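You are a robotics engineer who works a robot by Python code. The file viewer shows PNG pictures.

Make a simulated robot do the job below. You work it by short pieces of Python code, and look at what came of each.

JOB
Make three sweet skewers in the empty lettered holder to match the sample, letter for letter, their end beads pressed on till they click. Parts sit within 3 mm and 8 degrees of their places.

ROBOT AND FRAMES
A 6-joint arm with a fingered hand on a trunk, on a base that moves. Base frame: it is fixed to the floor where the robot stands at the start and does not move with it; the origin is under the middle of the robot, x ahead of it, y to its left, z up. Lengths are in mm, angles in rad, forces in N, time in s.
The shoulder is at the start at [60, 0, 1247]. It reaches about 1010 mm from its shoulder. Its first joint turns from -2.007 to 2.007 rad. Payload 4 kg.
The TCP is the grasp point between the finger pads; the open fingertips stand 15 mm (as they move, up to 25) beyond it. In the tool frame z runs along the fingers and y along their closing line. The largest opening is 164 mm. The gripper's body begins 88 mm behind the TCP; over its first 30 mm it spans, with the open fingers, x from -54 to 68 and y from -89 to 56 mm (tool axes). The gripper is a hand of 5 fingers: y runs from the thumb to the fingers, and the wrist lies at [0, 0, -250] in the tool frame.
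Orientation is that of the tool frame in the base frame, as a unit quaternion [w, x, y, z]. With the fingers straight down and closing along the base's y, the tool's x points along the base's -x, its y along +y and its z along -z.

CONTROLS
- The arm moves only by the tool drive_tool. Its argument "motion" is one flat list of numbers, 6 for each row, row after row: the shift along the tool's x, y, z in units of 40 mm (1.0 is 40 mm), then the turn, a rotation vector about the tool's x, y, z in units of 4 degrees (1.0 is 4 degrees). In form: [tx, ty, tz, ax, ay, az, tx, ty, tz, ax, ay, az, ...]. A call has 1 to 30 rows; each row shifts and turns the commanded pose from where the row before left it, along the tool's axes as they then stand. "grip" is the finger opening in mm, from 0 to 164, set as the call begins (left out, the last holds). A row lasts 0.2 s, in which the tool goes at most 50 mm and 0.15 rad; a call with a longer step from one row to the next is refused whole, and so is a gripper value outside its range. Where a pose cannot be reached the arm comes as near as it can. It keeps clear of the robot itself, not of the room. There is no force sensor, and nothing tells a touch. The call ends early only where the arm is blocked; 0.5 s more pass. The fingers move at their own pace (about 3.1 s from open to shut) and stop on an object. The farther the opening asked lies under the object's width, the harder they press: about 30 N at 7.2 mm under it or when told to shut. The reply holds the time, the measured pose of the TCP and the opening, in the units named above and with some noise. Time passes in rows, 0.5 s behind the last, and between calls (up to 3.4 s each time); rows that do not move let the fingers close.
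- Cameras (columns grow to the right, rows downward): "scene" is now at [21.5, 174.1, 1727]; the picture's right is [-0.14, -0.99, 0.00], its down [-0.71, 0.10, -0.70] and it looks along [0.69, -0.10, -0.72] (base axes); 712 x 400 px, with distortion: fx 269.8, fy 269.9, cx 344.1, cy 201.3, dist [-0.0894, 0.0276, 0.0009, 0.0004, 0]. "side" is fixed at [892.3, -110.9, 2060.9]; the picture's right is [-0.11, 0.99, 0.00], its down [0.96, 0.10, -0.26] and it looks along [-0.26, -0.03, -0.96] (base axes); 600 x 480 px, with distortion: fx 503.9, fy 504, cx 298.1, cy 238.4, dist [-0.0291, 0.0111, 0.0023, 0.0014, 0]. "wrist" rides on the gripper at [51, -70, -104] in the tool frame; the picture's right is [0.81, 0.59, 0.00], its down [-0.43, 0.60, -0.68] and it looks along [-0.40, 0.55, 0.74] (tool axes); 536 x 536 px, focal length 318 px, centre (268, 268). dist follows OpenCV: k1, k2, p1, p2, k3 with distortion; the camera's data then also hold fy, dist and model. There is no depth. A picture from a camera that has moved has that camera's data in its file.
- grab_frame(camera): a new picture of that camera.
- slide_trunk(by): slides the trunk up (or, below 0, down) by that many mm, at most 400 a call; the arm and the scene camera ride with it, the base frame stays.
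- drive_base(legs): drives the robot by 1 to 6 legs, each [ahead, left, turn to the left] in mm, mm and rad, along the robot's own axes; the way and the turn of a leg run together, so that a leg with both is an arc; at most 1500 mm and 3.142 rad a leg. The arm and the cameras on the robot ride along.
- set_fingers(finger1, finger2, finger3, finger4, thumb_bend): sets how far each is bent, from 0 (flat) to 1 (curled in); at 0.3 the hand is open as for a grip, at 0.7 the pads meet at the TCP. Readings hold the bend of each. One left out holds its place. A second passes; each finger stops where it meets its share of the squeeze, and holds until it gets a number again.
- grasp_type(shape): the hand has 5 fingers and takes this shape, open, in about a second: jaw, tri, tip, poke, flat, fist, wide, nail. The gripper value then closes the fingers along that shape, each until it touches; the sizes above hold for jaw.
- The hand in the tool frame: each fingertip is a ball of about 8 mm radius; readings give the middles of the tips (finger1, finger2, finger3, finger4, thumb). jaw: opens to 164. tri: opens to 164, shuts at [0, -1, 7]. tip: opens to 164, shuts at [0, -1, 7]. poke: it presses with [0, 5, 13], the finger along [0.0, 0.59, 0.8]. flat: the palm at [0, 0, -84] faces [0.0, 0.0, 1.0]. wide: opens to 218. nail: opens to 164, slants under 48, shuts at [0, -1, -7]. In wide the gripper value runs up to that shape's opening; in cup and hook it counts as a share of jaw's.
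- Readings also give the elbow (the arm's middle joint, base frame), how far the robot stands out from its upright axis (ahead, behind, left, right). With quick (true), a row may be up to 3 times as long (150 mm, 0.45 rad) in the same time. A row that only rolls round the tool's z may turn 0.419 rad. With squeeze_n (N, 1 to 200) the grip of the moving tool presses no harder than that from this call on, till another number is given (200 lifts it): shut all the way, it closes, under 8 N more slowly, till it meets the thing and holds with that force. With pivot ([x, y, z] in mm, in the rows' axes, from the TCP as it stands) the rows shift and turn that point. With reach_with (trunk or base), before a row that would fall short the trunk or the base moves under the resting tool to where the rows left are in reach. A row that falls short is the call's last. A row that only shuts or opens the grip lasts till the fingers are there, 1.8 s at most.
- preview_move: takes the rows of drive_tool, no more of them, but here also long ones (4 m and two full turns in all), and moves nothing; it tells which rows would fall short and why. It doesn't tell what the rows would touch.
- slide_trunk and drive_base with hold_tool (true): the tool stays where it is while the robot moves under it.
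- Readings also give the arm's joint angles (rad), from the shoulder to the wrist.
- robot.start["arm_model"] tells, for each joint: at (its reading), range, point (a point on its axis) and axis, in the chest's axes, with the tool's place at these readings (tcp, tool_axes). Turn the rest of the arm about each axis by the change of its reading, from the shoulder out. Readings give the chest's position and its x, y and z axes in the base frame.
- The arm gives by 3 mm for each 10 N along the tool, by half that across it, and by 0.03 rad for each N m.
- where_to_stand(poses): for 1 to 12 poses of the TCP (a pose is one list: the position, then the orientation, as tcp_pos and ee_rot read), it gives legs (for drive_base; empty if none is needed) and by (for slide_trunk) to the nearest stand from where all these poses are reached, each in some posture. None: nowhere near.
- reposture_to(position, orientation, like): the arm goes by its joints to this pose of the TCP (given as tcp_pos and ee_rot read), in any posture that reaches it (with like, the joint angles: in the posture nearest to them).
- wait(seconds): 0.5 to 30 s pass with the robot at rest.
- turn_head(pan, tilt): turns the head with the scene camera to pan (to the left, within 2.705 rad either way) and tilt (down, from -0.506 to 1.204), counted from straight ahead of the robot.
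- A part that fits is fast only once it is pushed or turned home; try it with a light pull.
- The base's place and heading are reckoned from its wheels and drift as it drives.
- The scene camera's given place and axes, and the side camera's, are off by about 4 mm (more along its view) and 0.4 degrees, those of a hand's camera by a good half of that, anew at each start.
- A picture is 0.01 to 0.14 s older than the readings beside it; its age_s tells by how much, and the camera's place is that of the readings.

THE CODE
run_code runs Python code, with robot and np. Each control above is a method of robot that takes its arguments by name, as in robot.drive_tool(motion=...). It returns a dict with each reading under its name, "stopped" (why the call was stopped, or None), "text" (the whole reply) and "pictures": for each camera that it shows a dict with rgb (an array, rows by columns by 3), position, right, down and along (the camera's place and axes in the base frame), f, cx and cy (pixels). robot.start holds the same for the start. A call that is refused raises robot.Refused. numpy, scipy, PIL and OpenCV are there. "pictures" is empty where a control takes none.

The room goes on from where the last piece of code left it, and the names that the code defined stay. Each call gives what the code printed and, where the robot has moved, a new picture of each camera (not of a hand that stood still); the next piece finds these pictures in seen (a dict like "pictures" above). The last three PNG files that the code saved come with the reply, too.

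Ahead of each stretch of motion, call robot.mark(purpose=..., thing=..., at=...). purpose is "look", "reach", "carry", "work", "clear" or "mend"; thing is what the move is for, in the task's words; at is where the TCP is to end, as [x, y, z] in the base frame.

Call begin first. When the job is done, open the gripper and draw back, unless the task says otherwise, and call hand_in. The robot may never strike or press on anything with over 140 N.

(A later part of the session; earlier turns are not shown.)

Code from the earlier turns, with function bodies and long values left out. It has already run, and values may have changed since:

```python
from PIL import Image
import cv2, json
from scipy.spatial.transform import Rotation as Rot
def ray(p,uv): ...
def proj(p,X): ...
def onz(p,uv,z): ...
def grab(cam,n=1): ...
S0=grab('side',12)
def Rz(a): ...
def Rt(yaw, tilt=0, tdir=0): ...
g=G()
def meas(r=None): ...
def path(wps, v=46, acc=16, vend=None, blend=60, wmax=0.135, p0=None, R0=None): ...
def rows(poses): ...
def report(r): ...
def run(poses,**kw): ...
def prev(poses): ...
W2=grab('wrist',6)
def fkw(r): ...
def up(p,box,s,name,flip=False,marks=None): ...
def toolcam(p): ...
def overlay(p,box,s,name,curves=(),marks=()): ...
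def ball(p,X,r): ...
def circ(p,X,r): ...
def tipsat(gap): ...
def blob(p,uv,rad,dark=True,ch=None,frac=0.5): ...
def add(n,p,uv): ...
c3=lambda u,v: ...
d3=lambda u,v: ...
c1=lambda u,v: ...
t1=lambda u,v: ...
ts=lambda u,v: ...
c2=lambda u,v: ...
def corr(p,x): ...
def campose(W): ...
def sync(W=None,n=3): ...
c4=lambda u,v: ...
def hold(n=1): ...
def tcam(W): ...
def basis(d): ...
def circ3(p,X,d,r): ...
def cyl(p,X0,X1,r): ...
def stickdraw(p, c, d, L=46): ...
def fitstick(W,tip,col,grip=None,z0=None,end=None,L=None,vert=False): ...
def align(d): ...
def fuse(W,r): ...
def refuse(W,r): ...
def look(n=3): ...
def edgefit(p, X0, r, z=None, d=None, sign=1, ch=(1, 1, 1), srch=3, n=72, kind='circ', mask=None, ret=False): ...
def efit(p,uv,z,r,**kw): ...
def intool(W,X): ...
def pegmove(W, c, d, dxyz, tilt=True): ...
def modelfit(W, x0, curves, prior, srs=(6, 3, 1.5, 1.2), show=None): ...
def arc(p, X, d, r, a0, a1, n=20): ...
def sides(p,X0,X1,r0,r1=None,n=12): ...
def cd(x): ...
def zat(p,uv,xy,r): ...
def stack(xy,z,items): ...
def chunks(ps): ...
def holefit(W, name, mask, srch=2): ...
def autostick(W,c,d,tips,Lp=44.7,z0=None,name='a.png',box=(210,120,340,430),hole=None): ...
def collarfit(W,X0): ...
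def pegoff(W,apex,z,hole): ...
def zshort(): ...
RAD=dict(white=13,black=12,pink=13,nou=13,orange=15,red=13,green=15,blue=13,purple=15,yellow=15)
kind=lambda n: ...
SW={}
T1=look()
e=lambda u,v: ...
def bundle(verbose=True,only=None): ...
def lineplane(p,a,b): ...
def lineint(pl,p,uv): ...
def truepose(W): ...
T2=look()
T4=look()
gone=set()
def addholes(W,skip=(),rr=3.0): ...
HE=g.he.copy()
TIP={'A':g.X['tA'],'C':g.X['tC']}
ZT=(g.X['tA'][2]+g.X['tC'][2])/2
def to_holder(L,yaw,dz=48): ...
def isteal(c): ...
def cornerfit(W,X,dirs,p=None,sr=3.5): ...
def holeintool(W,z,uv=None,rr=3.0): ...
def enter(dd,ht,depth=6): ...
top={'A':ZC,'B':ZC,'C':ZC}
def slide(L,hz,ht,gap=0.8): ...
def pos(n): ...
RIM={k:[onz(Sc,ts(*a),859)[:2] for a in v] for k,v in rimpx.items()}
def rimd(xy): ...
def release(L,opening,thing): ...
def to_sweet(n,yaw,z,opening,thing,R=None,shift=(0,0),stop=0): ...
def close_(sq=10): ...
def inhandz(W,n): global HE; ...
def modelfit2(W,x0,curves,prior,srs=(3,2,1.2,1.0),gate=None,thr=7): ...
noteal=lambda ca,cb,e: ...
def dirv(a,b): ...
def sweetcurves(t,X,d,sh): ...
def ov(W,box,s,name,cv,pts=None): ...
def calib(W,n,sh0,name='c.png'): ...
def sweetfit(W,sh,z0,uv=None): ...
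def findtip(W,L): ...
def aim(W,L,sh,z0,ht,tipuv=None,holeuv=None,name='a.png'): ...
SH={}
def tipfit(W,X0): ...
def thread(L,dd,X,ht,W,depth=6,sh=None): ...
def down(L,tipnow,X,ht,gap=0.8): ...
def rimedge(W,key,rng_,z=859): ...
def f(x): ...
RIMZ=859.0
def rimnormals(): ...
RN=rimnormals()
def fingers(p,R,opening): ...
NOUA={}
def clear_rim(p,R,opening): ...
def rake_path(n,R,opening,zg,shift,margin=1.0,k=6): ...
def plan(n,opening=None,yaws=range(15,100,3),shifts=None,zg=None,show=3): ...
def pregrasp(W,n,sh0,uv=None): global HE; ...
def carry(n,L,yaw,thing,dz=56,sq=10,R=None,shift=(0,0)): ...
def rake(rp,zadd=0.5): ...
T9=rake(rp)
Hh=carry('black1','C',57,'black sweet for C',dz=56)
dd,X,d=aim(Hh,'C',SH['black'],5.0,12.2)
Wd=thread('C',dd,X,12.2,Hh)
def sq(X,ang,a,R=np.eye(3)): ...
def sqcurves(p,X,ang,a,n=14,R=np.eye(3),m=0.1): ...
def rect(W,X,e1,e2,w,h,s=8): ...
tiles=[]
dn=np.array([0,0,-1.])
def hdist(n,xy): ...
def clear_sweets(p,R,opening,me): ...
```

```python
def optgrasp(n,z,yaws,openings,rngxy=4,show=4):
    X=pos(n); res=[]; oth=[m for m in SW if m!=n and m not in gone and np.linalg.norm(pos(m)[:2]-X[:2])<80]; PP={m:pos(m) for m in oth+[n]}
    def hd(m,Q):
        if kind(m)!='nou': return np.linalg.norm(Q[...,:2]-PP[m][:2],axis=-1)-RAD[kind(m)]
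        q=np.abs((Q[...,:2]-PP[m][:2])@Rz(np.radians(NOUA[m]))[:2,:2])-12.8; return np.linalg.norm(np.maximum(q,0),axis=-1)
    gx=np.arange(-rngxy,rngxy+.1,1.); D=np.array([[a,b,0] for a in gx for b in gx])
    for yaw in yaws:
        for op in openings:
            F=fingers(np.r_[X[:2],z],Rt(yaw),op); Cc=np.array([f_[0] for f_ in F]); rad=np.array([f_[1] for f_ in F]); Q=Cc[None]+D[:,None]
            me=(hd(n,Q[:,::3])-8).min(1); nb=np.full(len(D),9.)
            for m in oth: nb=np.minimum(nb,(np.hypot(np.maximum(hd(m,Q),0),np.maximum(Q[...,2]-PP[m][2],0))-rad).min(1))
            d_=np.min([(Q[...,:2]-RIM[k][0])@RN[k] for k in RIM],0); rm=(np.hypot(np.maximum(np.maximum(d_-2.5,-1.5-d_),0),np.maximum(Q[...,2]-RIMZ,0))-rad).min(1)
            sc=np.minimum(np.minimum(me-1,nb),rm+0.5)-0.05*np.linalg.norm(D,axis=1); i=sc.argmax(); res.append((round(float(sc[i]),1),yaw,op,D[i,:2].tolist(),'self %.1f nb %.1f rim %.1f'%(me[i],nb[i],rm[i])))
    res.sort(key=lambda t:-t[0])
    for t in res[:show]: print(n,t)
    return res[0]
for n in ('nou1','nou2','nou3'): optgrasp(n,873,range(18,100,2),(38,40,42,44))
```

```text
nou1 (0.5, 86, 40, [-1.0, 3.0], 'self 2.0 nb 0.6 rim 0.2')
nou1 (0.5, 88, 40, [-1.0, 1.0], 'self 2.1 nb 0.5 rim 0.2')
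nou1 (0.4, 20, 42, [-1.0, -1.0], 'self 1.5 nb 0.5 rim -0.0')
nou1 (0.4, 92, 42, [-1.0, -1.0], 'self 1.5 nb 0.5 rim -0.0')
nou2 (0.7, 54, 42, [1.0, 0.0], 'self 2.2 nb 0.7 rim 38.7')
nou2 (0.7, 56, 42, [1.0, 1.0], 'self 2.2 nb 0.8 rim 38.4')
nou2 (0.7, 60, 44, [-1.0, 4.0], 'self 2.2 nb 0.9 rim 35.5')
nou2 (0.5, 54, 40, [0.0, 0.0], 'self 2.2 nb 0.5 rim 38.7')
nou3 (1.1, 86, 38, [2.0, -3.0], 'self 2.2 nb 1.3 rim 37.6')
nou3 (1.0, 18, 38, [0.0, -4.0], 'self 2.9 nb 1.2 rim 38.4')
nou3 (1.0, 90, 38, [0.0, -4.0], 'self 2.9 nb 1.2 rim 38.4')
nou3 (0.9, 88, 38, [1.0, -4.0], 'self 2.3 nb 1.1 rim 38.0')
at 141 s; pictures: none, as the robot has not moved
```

```python
Wr=release('C',41,'black sweet on C')
T10=to_sweet('nou2',55,873,41,'nougat for C',shift=(0.5,0),stop=17)
h,_=pregrasp(T10,'nou2',None)
def noufit(W,n):
    p=g.cams[id(W)]; cv=lambda x:sqcurves(p,g.X[n]+[x[2],x[3],x[4]],x[0],x[1],n=24)
    x,res,pts=modelfit2(W,[NOUA[n],12.8,0,0,0],cv,lambda x:np.r_[x[2:4]/0.3,x[4]/0.1],gate=lambda ca,cb,e:~(isteal(ca)&isteal(cb)),srs=(4,2.5,1.5,1.2)); print('   ',n,x,res,len(pts))
    NOUA[n]=x[0]; ov(W,(200,160,350,300),7,'a.png',cv(x),pts); return x
noufit(T10,'nou2'); up(Wr,(170,90,380,300),4,'b.png')
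```

```text
t 143.9 stop None tcp [ 456.9  171.1 1031.5] err [-1.623  0.172 -2.5  ] rot err deg [ 0.122 -0.395  0.008] gap 41.1 q [-0.763, 0.429, 0.0, 1.957, -0.005, 0.747, 0.274] chest z 1246.2
  tips [[26.6, -9.0, 6.8], [17.2, 23.7, 5.8], [-17.0, 22.6, 6.8], [-27.2, -9.3, 6.8], [-0.3, -27.9, 5.5]]
  cam-derived tcp [ 457.62  172.15 1033.4 ] minus cmd [-0.91  1.22 -0.6 ] rot [ 0.32 -0.37 -0.1 ]
t 149.2 stop None tcp [ 909.9 -376.1  889.7] err [-0.95  -1.093 -0.6  ] rot err deg [ 0.293 -0.213 -0.166] gap 41.1 q [0.632, 0.949, 0.0, 1.478, 0.009, 0.707, -1.098] chest z 1246.3
  tips [[26.6, -9.0, 6.8], [17.2, 23.7, 5.8], [-17.0, 22.6, 6.8], [-27.2, -9.3, 6.8], [-0.3, -27.9, 5.5]]
  cam-derived tcp [ 908.75 -375.47  890.08] minus cmd [-2.1  -0.46 -0.22] rot [ 0.3  -0.37 -0.08]
   holes ['nou1', 'pink2', 'yellow']
   efit [267.57 223.2 ] r 3.33 res 0.11 n 59
   in tool [-1.5 -1.9 18.9]  tcp-cmd [-0.7 -1.8 -0.7]
    nou2 [-68.818  12.825   0.031  -0.013   0.002] 0.22552991890258417 87
at 149 s; pictures: scene, wrist, side, a.png, b.png
```

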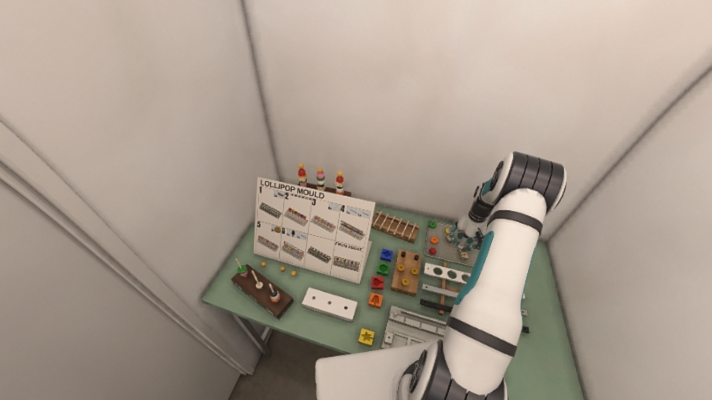

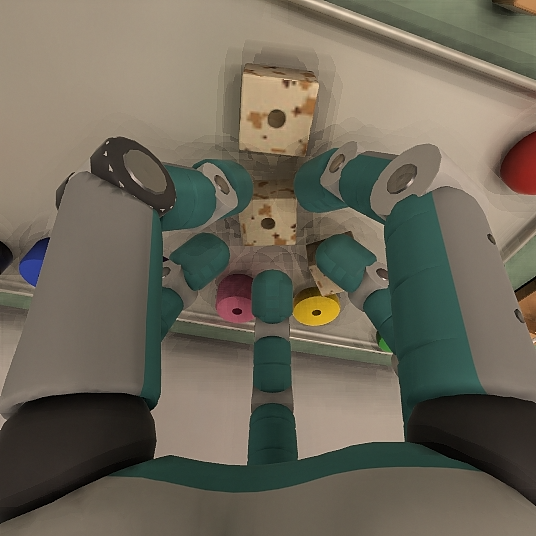

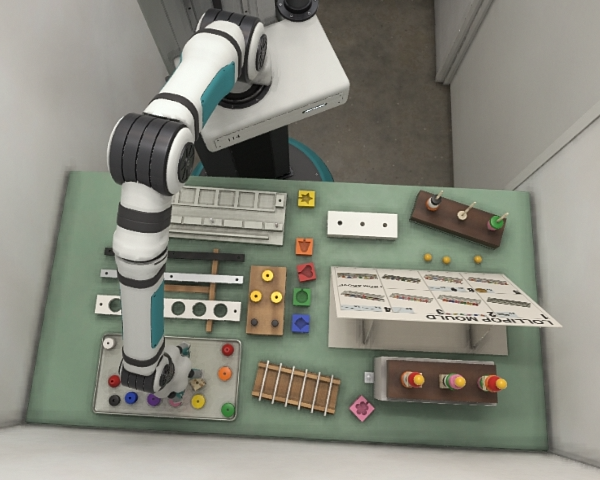

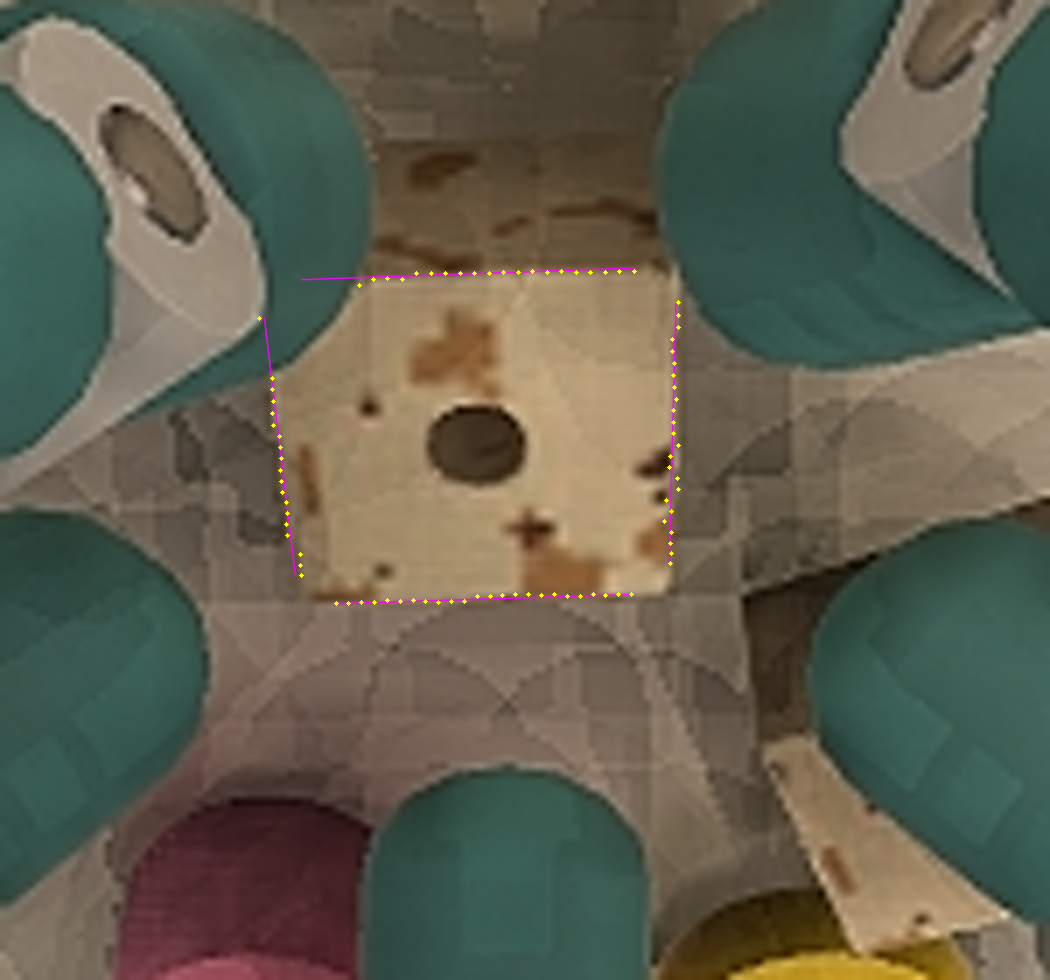

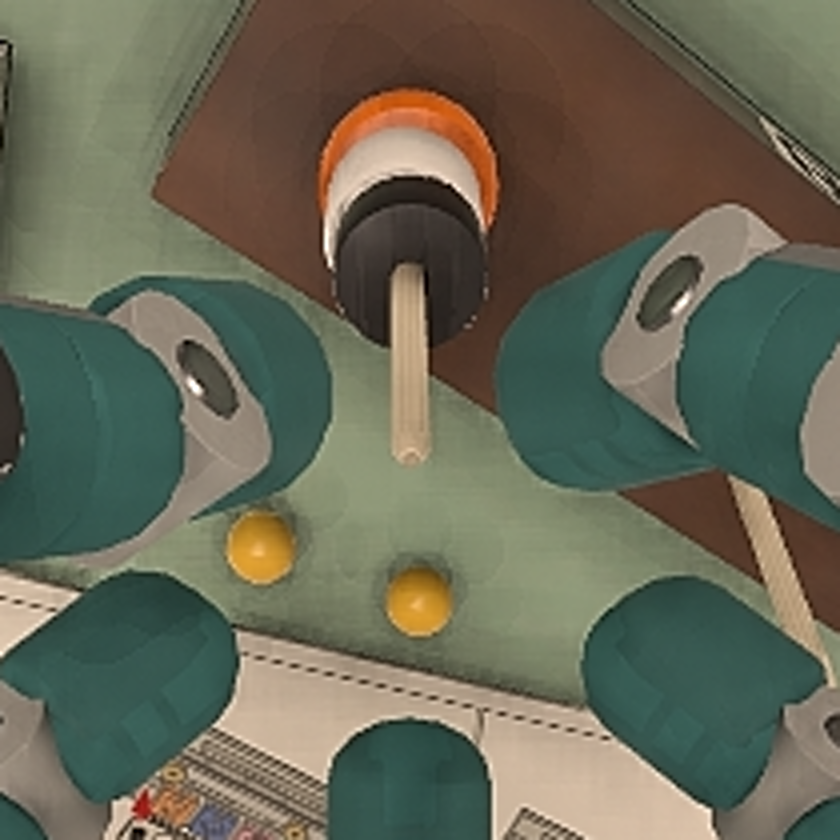

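```python
def descend(W,n,z,shift=(0,0)):
    pt_=truepose(W)[0]; dv=np.r_[g.X[n][:2]+shift,z]-pt_; tp=g.cp+dv
    r=run(path([(np.r_[tp[:2],g.cp[2]-4],None,4),(tp,None)],v=12,acc=8,vend=6)); return look()
T11=descend(T10,'nou2',872.6,(0.4,0))
r=run(hold(2),grip=0,squeeze_n=10); gone.add('nou2'); T12=look()
def noucurves(t,X,d,ang):
    R=align(d).T; c_=sq(X,ang,12.8,R); cb=c_+17.6*d
    out=sqcurves(t,X,ang,12.8,n=22,R=R)+[arc(t,X,d,3.3,-180,174,30)]
    for k in range(4):
        nv=(c_[k]+c_[k+1])/2-X
        if nv@(t['position']-X)>0.8*np.linalg.norm(nv)*np.linalg.norm((t['position']-X)[:2]): out.append(proj(t,np.linspace(cb[k]*.8+cb[k+1]*.2,cb[k]*.2+cb[k+1]*.8,16)))
    return out
def nouinhand(W,z0,ang0,uv=None,name='a.png'):
    t=tcam(W); h,_=holeintool(W,z0,uv,3.3); cv=lambda x:noucurves(t,x[:3],dirv(*x[3:5]),x[5]) if True else None
    n0=len(cv(np.r_[h,0,0,ang0]))
    def cvs(x):
        o=noucurves(t,x[:3],dirv(*x[3:5]),x[5]); return o[:n0] if len(o)>=n0 else o+[o[-1]]*(n0-len(o))
    x,res,pts=modelfit2(W,np.r_[h,0,0,ang0],cvs,lambda x:np.r_[(x[2]-z0)/0.7,x[3:5]/0.05],srs=(4,2.5,1.5,1.0),gate=lambda ca,cb,e:~(isteal(ca)&isteal(cb)))
    ex=W['tR']@Rz(np.radians(x[5]))@[1,0,0]
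    print('   nougat top',x[:3].round(2),'tilt',np.degrees(x[3:5]).round(1),'tool ang %.1f world ang %.1f res %.2f n %d'%(x[5],np.degrees(np.arctan2(ex[1],ex[0])),res,len(pts)))
    return x[:3],dirv(*x[3:5]),x[5],cvs(x),pts
def toolang(W,wa):
    v=W['tR'].T@Rz(np.radians(wa))@[1,0,0]; return np.degrees(np.arctan2(v[1],v[0]))
X,d,an,cv,pts=nouinhand(T12,g.p[2]-870.7,toolang(T12,NOUA['nou2']),uv=(272.5,246)); ov(T12,(200,170,350,310),7,'a.png',cv,pts)
```

```text
t 150.3 stop None tcp [ 909.2 -377.9  873.1] err [-2.224 -0.551 -0.202] rot err deg [ 0.259 -0.322 -0.166] gap 41.1 q [0.635, 0.984, 0.0, 1.463, 0.009, 0.688, -1.101] chest z 1246.3
  tips [[26.6, -9.0, 6.8], [17.2, 23.7, 5.8], [-17.0, 22.6, 6.8], [-27.2, -9.3, 6.8], [-0.3, -27.9, 5.5]]
  cam-derived tcp [ 909.35 -378.15  873.02] minus cmd [-2.08 -0.8  -0.28] rot [ 0.21 -0.36 -0.09]
t 151.8 stop None tcp [ 909.1 -378.   873.2] err [-2.324 -0.651 -0.102] rot err deg [ 0.259 -0.322 -0.166] gap 21.0 q [0.635, 0.984, 0.0, 1.463, 0.009, 0.688, -1.101] chest z 1246.3
  tips [[19.1, -6.9, 7.0], [10.8, 15.0, 6.6], [-12.2, 17.1, 8.1], [-19.7, -6.4, 7.8], [-0.4, -19.4, 6.8]]
  cam-derived tcp [ 909.16 -378.27  873.23] minus cmd [-2.26 -0.92 -0.07] rot [ 0.21 -0.37 -0.09]
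   hole px [269.8  246.96] r 3.79 res 0.19 n 31 tool [-1.11 -0.78  2.51]
   nougat top [-1.29 -0.56  1.78] tilt [-7.7 -4. ] tool ang -148.1 world ang -67.0 res 0.24 n 76
at 152 s; pictures: scene, wrist, side, a.png
```

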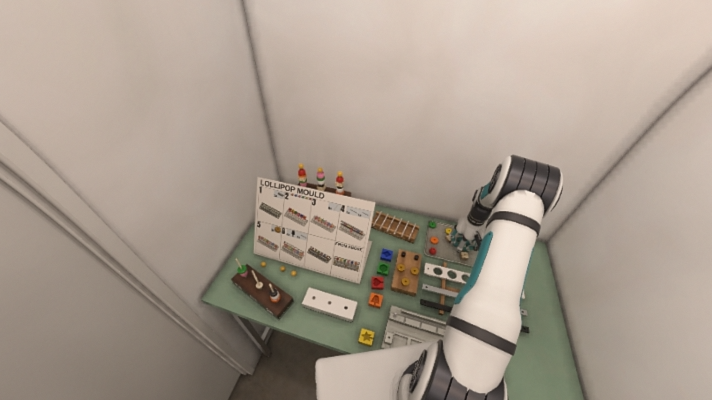

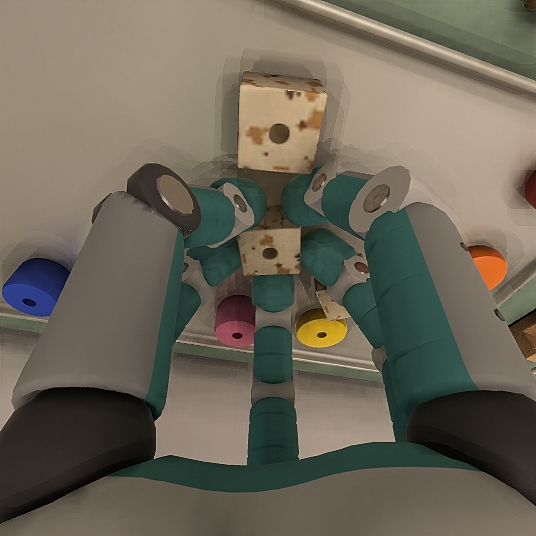

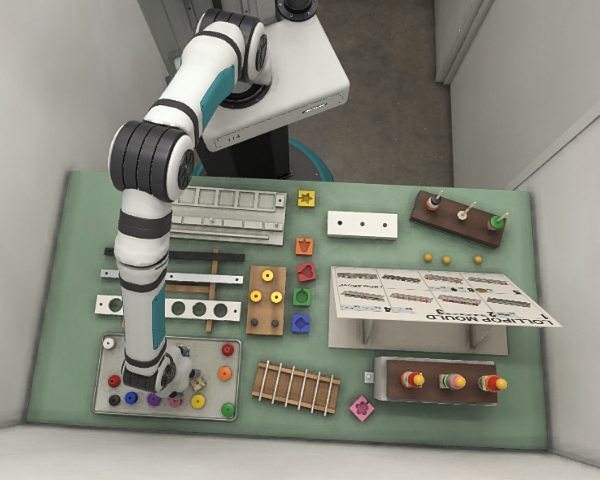

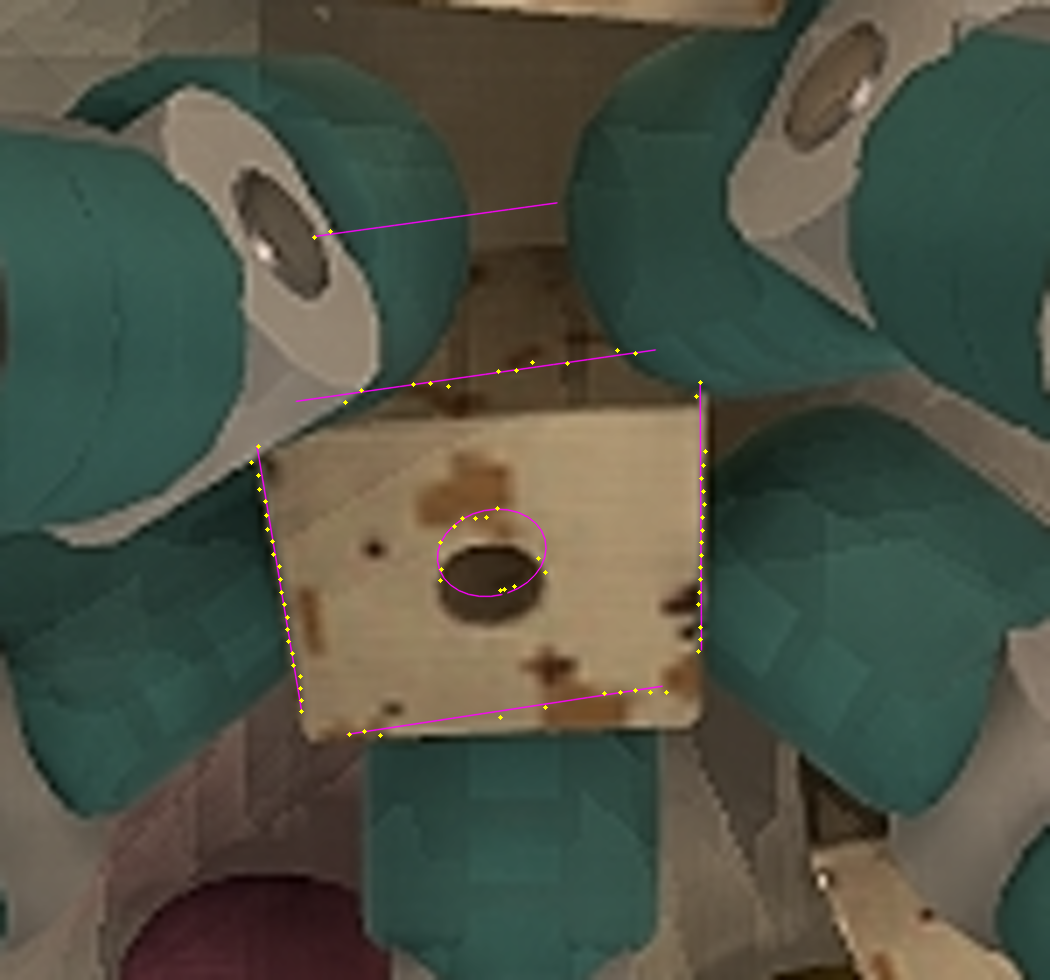

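```python
X,d,an,cv,pts=nouinhand(T12,g.p[2]-870.7,toolang(T12,NOUA['nou2'])); ov(T12,(200,170,350,310),7,'b.png',cv,pts)
TARGET=166.4-180
def placeR(W,an):
    ex=g.cR@Rz(np.radians(an))@[1,0,0]; cur=np.degrees(np.arctan2(ex[1],ex[0])); dyaw=(TARGET-cur+180)%360-180; print('   turn by',round(dyaw,1)); return Rz(np.radians(dyaw))@g.cR
def carry2(L,R,thing,dz=56):
    robot.mark(purpose='carry',thing=thing,at=[float(TIP[L][0]),float(TIP[L][1]),float(top[L]+18)])
    p=g.cp; T=TIP[L]+[1.0,0,0]; T[2]=ZT+dz+0.8
    ps=path([(p+[0,0,30],g.cR,15),(np.r_[p[:2]+[-15,5],950],None,45),((700,-210,1015),None,110),((545,-40,T[2]),None,110),(T,R)],v=48,acc=11,vend=14)
    r=run(ps); return look()
assert abs(np.degrees(d[:2])).max()<4
TIP['C'][:2]=[457.8,172.4]
Hh=carry2('C',placeR(T12,an),'nougat for C',dz=58)
X,d,an,cv,pts=nouinhand(Hh,X[2],an); ov(Hh,(200,150,350,310),7,'a.png',cv,pts); print(findtip(Hh,'C'))
```

```text
hole px [269.62 253.1 ] r 3.27 res 0.13 n 59 tool [-3.14  1.92  2.51]
   nougat top [-3.09  1.84  2.37] tilt [ 1.1 -1. ] tool ang -147.7 world ang -67.5 res 0.18 n 123
   turn by 53.7
t 157.2 stop None tcp [ 459.8  172.  1055.7] err [ 1.    -0.4   -1.254] rot err deg [ 0.169 -0.321 -0.333] gap 20.7 q [-0.763, 0.391, 0.0, 1.943, -0.005, 0.803, -0.627] chest z 1246.8
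  tips [[18.9, -6.6, 6.9], [9.3, 15.6, 6.1], [-12.9, 16.7, 7.4], [-20.2, -5.7, 6.9], [-0.5, -17.6, 7.2]]
  cam-derived tcp [ 458.03  171.19 1055.56] minus cmd [-0.77 -1.21 -1.4 ] rot [ 0.08 -0.31 -0.37]
   hole px [268.31 254.75] r 3.27 res 0.16 n 59 tool [-4.07  2.24  2.37]
   nougat top [-3.79  1.97  1.88] tilt [ 1.7 -1.5] tool ang -145.2 world ang -16.4 res 0.20 n 119
[274.  181.4]
at 157 s; pictures: scene, wrist, side, b.png, a.png
```

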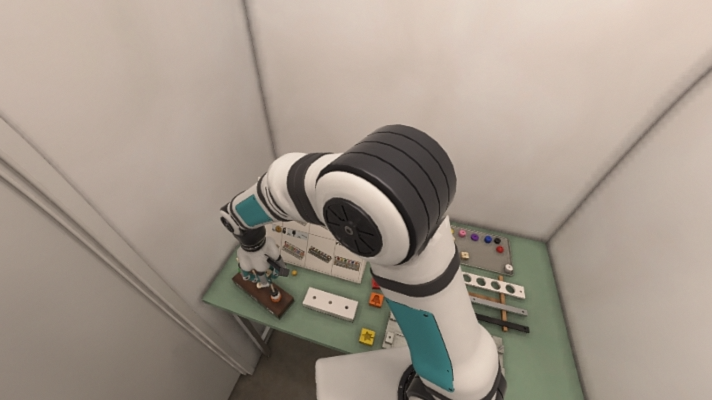

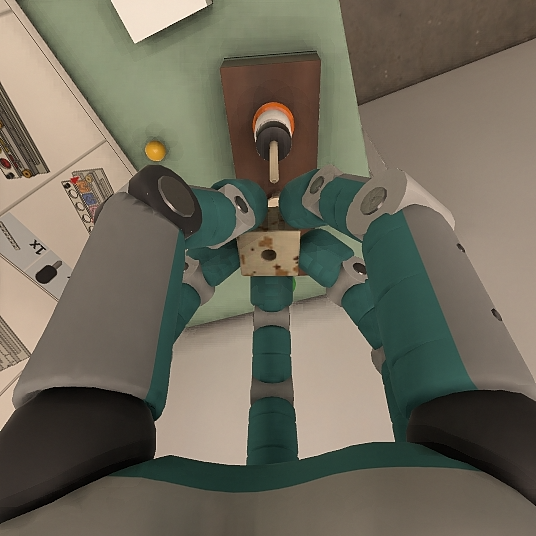

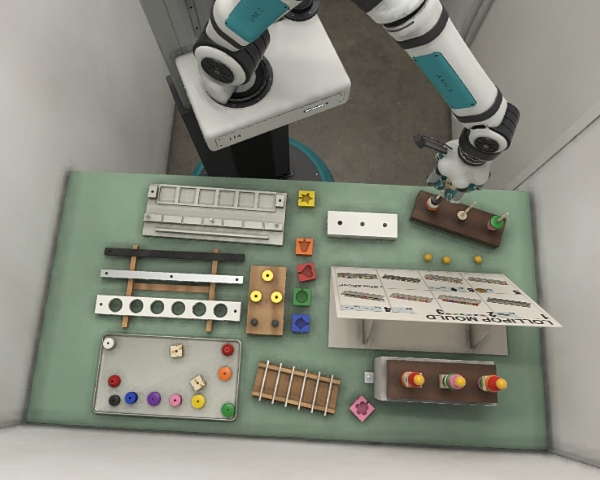

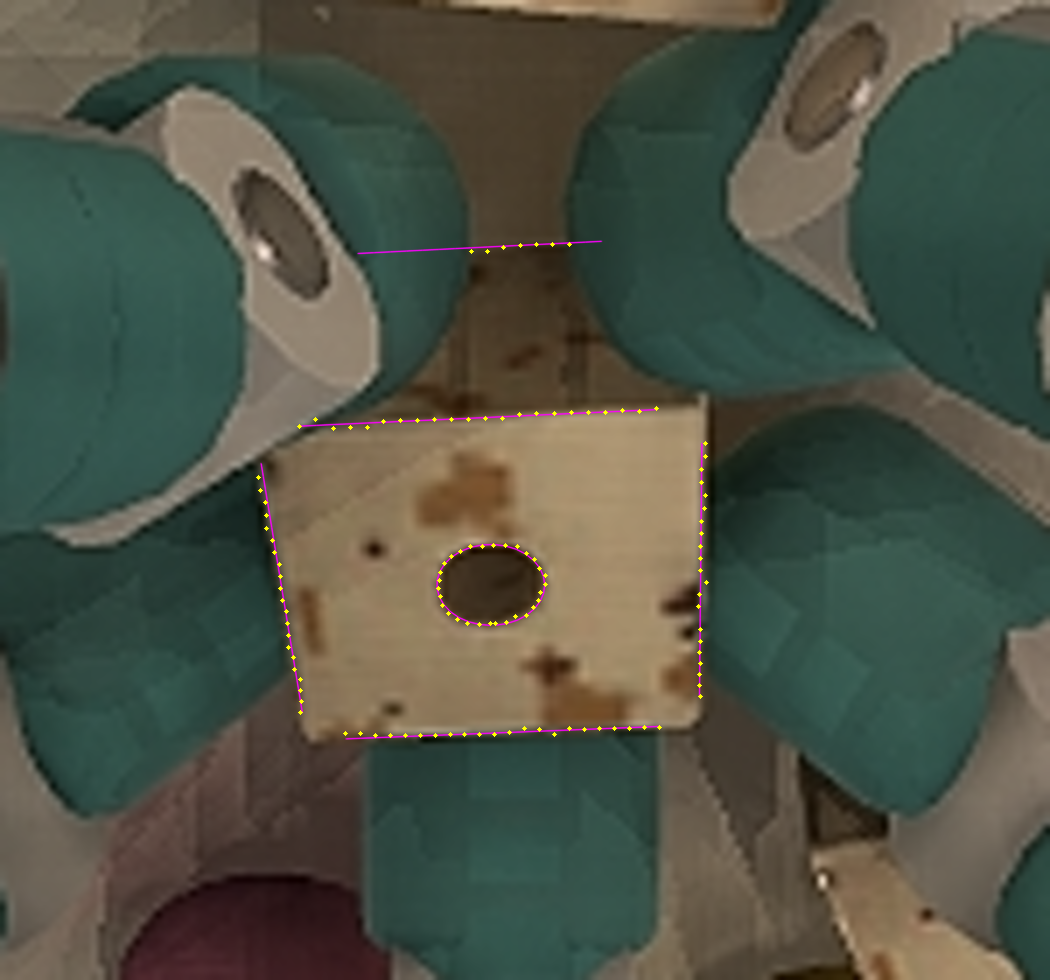

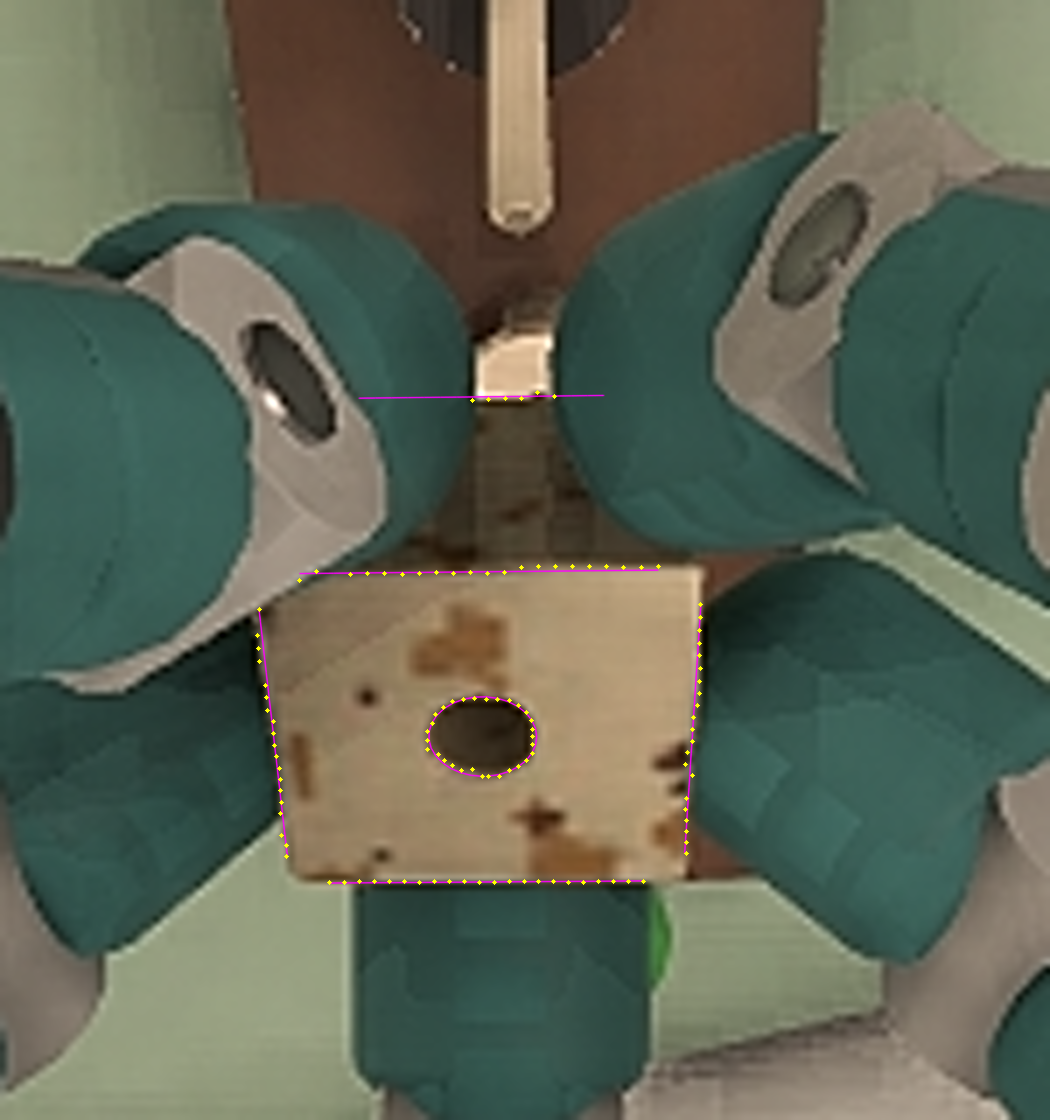

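```python
def tipnow_(W,L,tipuv=None):
    zc=(2*W['tp'][2]+g.cp[2]-0.8)/3-W['tp'][2]
    return tipfit(W,onz(corr(W,HE),findtip(W,L) if tipuv is None else tipuv,ZT-zc))
def thread2(L,W,T,X,d,ht,dyaw=0,level=True,depth=6,rr=3.0):
    e_=X+ht*d; dd=T-(W['tp']+W['tR']@e_); dw=W['tR']@d
    Q=Rz(np.radians(dyaw))@(Rot.from_rotvec(np.cross(dw,[0,0,-1.])).as_matrix() if level else np.eye(3)); Rn=Q@g.cR
    tp=g.cp+g.cR@e_-Rn@e_+np.r_[dd[:2],0]; zz=dd[2]-depth; u0=proj(tcam(W),X); print('   mouth -> tip',dd.round(2))
    r=run(path([(tp+[0,0,max(-16,zz+20)],Rn,10),(tp+[0,0,zz],Rn)],v=22,acc=10,vend=3.5))
    W2_=look(); zs=g.p[2]-g.cp[2]; h,_=holeintool(W2_,X[2],u0,rr); sft=np.linalg.norm(h-X)
    print('   short by %.1f, sweet shifted %.1f'%(zs,sft))
    if zs>1.2 or sft>1.3: up(W2_,(220,160,330,300),8,'b.png'); print('NOT ENTERED?'); return None
    return down(L,T,np.r_[X[:2],-(Rn@X)[2]],ht)
def wang(W,an):
    ex=W['tR']@Rz(np.radians(an))@[1,0,0]; return np.degrees(np.arctan2(ex[1],ex[0]))
T,cv1=tipnow_(Hh,'C'); ov(Hh,(240,150,310,210),8,'a.png',cv1)
Wd=thread2('C',Hh,T,X,d,17.8,dyaw=TARGET-wang(Hh,an),rr=3.3); assert Wd is not None
best=optgrasp('nou1',872.6,range(60,112,2),(40,42))
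optgrasp('nou3',872.6,range(18,70,2),(40,42))
```

```text
tip px [273.99 180.77] shift from guess [-0.1  -0.36 -0.02 -0.01] res 0.10 n 36/36
   mouth -> tip [ -4.02  -3.75 -38.01]
t 159.1 stop None tcp [ 456.   169.6 1011.3] err [ 1.345  1.716 -1.52 ] rot err deg [-0.18  -0.224  0.025] gap 20.8 q [-0.768, 0.449, 0.0, 1.995, -0.009, 0.66, -0.67] chest z 1246.8
  tips [[18.9, -6.6, 6.9], [9.3, 15.6, 6.1], [-12.1, 16.7, 8.1], [-20.2, -5.7, 6.9], [-0.5, -17.6, 7.2]]
  cam-derived tcp [ 454.55  167.97 1011.46] minus cmd [-0.1   0.08 -1.36] rot [-0.1  -0.06 -0.15]
   hole px [269.02 254.31] r 3.21 res 0.11 n 59 tool [-3.43  1.88  1.88]
   short by -1.4, sweet shifted 0.4
t 160.6 stop None tcp [455.5 168.9 966.8] err [ 0.589  0.144 -1.435] rot err deg [-0.179 -0.222 -0.088] gap 20.8 q [-0.768, 0.546, 0.0, 1.991, -0.01, 0.569, -0.668] chest z 1246.8
  tips [[18.9, -6.6, 6.9], [9.3, 15.6, 6.1], [-12.1, 16.7, 8.1], [-20.2, -5.7, 6.9], [-0.5, -17.6, 7.2]]
  cam-derived tcp [454.69 167.9  968.81] minus cmd [-0.22 -0.86  0.58] rot [-0.09 -0.18 -0.1 ]
   seated; short by -0.4
nou1 (3.3, 110, 42, [0.0, 3.0], 'self 4.7 nb 9.0 rim 3.0')
nou1 (3.2, 102, 42, [2.0, 2.0], 'self 4.4 nb 9.0 rim 2.9')
nou1 (3.2, 106, 42, [1.0, 3.0], 'self 4.5 nb 9.0 rim 2.9')
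nou1 (3.1, 98, 42, [3.0, 1.0], 'self 4.2 nb 9.0 rim 2.9')
nou3 (1.6, 18, 42, [-2.0, -4.0], 'self 3.4 nb 1.8 rim 38.4')
nou3 (1.4, 18, 40, [-1.0, -4.0], 'self 3.1 nb 1.6 rim 38.3')
nou3 (1.2, 20, 42, [-3.0, -4.0], 'self 2.4 nb 1.5 rim 38.8')
nou3 (1.0, 20, 40, [-2.0, -4.0], 'self 2.2 nb 1.3 rim 38.8')
at 161 s; pictures: scene, wrist, side, a.png, b.png
```

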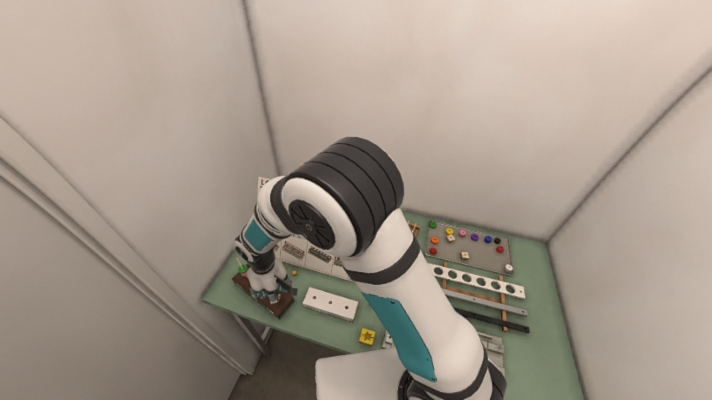

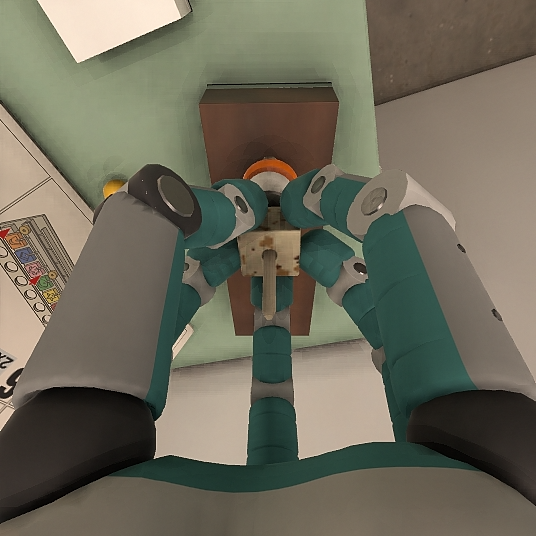

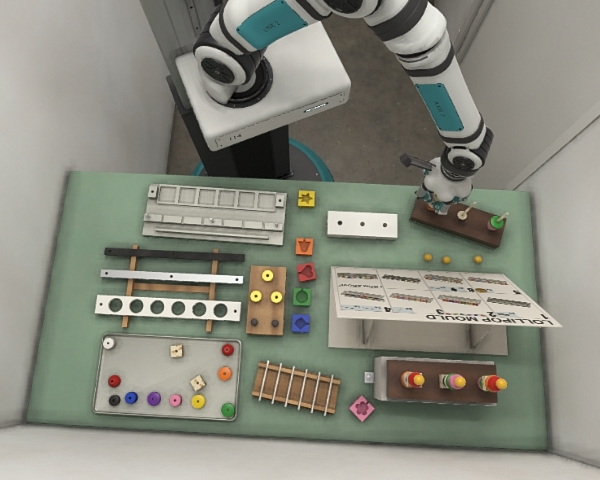

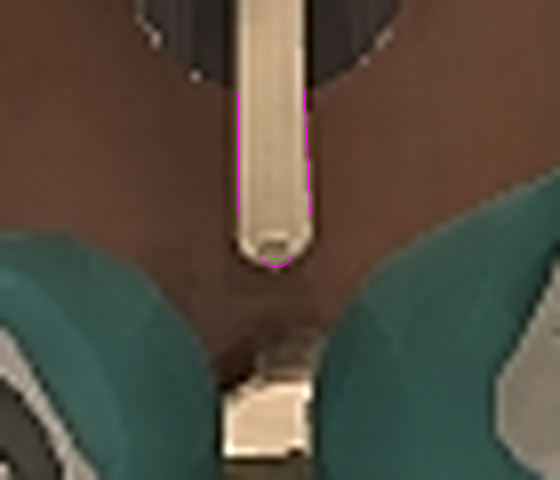

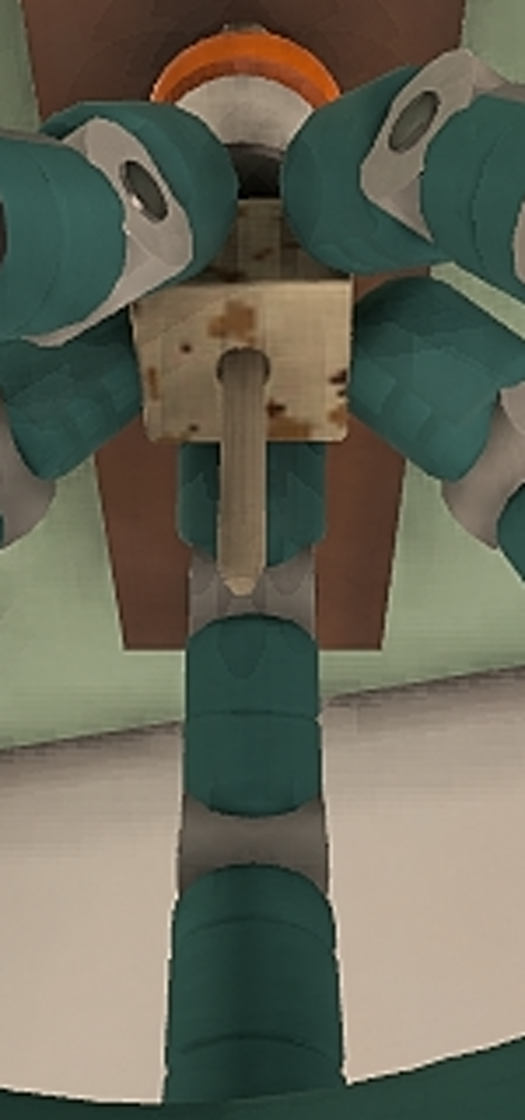

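```python
def knuckle(W,uv,ang,off):
    t=tcam(W); u=np.array([np.sin(ang),-np.cos(ang),0]); n_=np.cross([0,0,1.],u); n_*=np.sign(n_@t['position'])
    o,v=ray(t,uv); X=o+v*(off-o@n_)/(v@n_); return round(X@u,1),round(X[2],1)
a72=np.radians(72)
for off in (10,12):
    print(off,'open41 f1',knuckle(T10,(401,178),a72,off),knuckle(T10,(337,161),a72,off-1.5),'thumb',knuckle(T10,(143,171),0,off+1),knuckle(T10,(221,183),0,off))
    print(off,'grip f1',knuckle(Wd,(373,202),a72,off),knuckle(Wd,(318,184),a72,off-1.5),'thumb',knuckle(Wd,(174,194),0,off+1),knuckle(Wd,(241,204),0,off))
S6=grab('side',6); up(S6,(390,130,530,260),9,'a.png'); Hs=grab('scene',8); up(Hs,(220,220,320,325),10,'b.png')
```

```text
10 open41 f1 (np.float64(57.9), np.float64(-39.6)) (np.float64(44.9), np.float64(-5.7)) thumb (np.float64(60.9), np.float64(-42.8)) (np.float64(41.1), np.float64(-16.0))
10 grip f1 (np.float64(50.4), np.float64(-39.1)) (np.float64(35.8), np.float64(-6.9)) thumb (np.float64(53.2), np.float64(-40.9)) (np.float64(31.8), np.float64(-15.4))
12 open41 f1 (np.float64(58.3), np.float64(-42.6)) (np.float64(45.9), np.float64(-10.2)) thumb (np.float64(61.3), np.float64(-46.0)) (np.float64(42.6), np.float64(-20.6))
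12 grip f1 (np.float64(51.2), np.float64(-42.2)) (np.float64(37.3), np.float64(-11.3)) thumb (np.float64(54.1), np.float64(-44.2)) (np.float64(33.8), np.float64(-20.0))
at 161 s; pictures: a.png, b.png
```

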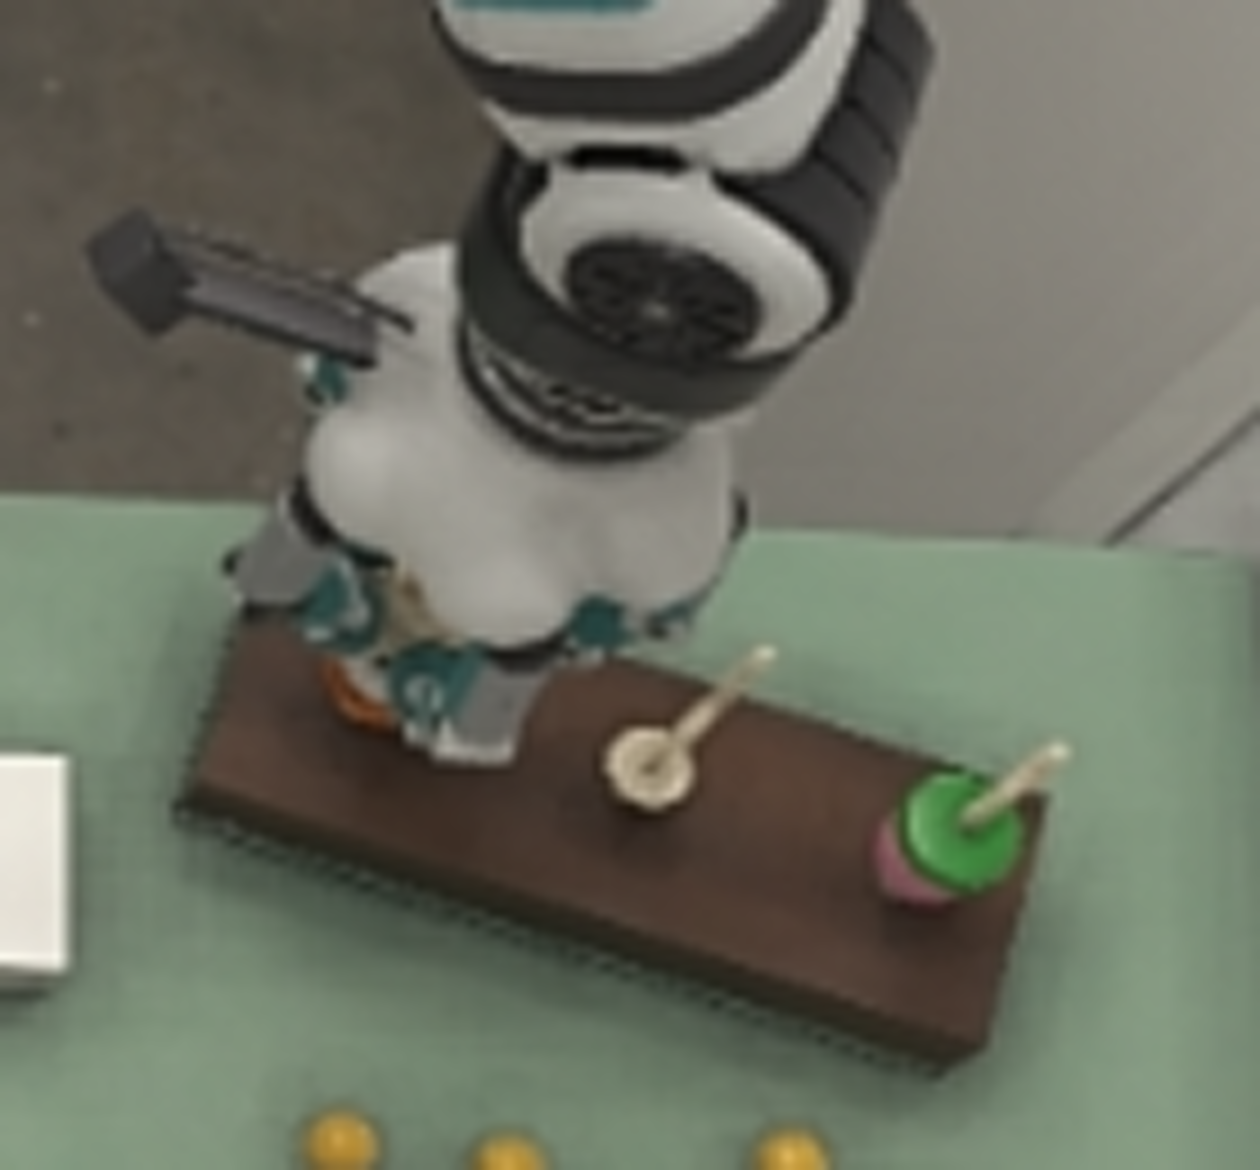

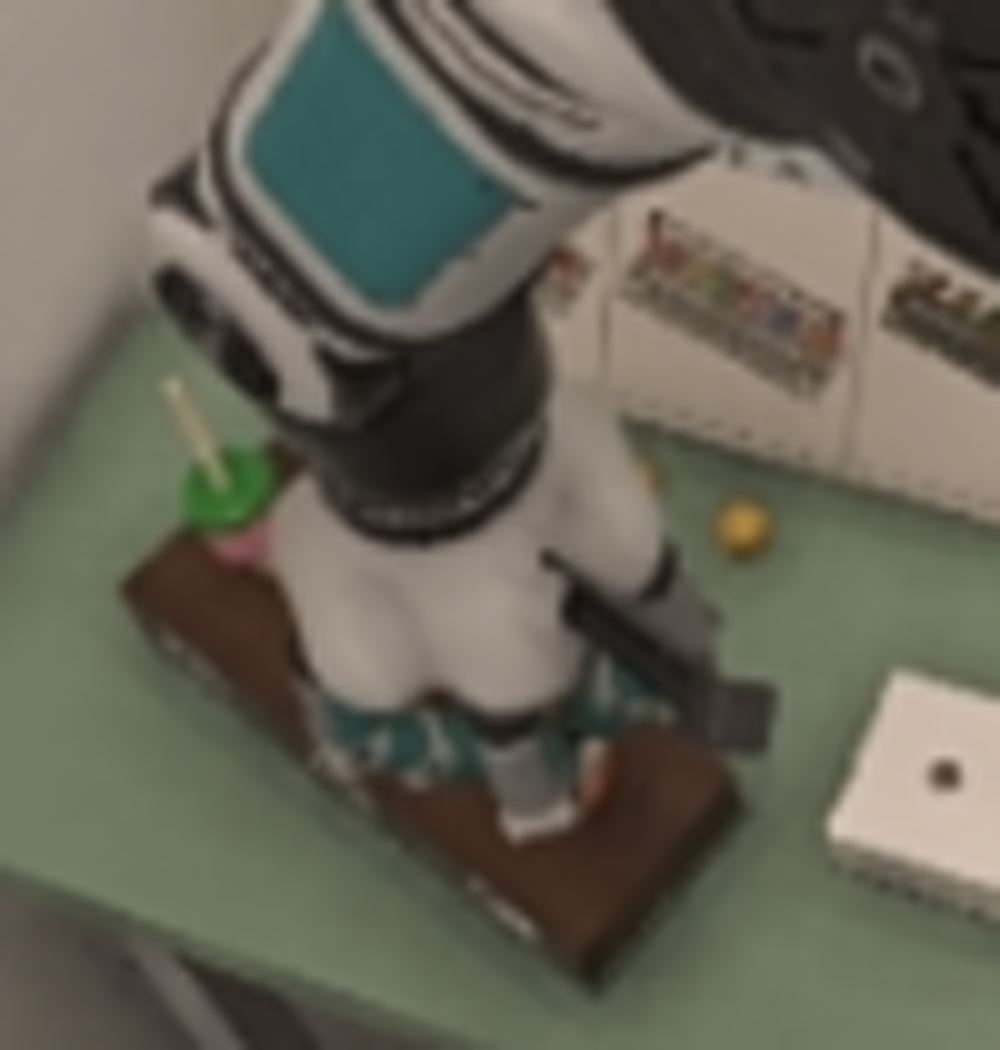

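```python
def fingers(p,R,opening):
    r=opening/2+8; out=[]
    for a in np.radians([72,144,216,288,0]):
        u=np.array([np.sin(a),-np.cos(a),0])
        out+=[(p+R@(u*r+[0,0,6.5]),8.4),(p+R@(u*(r+7.5)+[0,0,-1.5]),9.3),(p+R@(u*(r+15.5)+[0,0,-9.5]),9.8)]
    return out
tt=tcam(T10); F=fingers(np.zeros(3),np.eye(3),41.1)
overlay(T10,(130,120,420,380),4.5,'a.png',[ball(tt,c_,r_) for c_,r_ in F])
optgrasp('nou3',872.6,range(10,26,2),(38,40,42))
optgrasp('nou1',872.6,range(60,80,2),(40,42))
for n in ['black2','white1','green2','pink2','orange2','red1','red2']: plan(n)
```

```text
nou3 (3.6, 10, 42, [-3.0, -1.0], 'self 4.8 nb 3.9 rim 35.3')
nou3 (3.3, 12, 42, [-3.0, -2.0], 'self 4.5 nb 3.7 rim 34.7')
nou3 (3.1, 12, 40, [-2.0, -2.0], 'self 4.2 nb 3.4 rim 34.6')
nou3 (2.7, 10, 40, [-2.0, -2.0], 'self 4.3 nb 2.9 rim 35.2')
nou1 (2.4, 78, 40, [3.0, 1.0], 'self 3.9 nb 9.0 rim 2.0')
nou1 (2.3, 66, 40, [3.0, -3.0], 'self 3.5 nb 9.0 rim 2.1')
nou1 (2.3, 68, 40, [3.0, -2.0], 'self 3.6 nb 9.0 rim 2.0')
nou1 (2.3, 68, 42, [4.0, -2.0], 'self 3.5 nb 9.0 rim 2.0')
black2 ['f'] 33 [(75, 4, 0.0, -9.3, 'red2'), (39, 0, 6.2, -0.8, 'blue'), (57, 8, 0.0, -9.3, 'blue')]
white1 ['n', 'r'] 34.0 [(57, 14, 0.0, 8.8, 'red2'), (54, 14, 0.0, 8.0, 'red2'), (60, 14, 0.0, 9.7, 'red2')]
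green2 ['f', 'l'] 39 [(51, 0, 5.2, 22.3, 'yellow'), (90, 14, 3.8, 2.6, 'yellow'), (18, 14, 3.8, 2.6, 'yellow')]
pink2 ['f'] 34.0 [(78, 0, 0.0, 2.9, 'purple'), (39, 0, 0.0, 2.8, 'yellow'), (75, 0, 0.0, 2.7, 'yellow')]
orange2 ['l'] 39 [(24, 4, 0.0, 2.3, 'red1'), (96, 4, 0.0, 2.3, 'red1'), (27, 4, 0.0, 1.5, 'nou3')]
red1 ['n', 'l'] 35 [(90, 11, 0.2, 2.4, 'orange2'), (18, 11, 0.2, 2.4, 'orange2'), (87, 11, 1.0, 3.6, 'orange2')]
red2 [] 35 [(75, 0, 0.0, 0.7, 'blue'), (72, 0, 0.0, 0.1, 'black2'), (78, 0, 0.0, -0.6, 'blue')]
at 161 s; pictures: a.png
```

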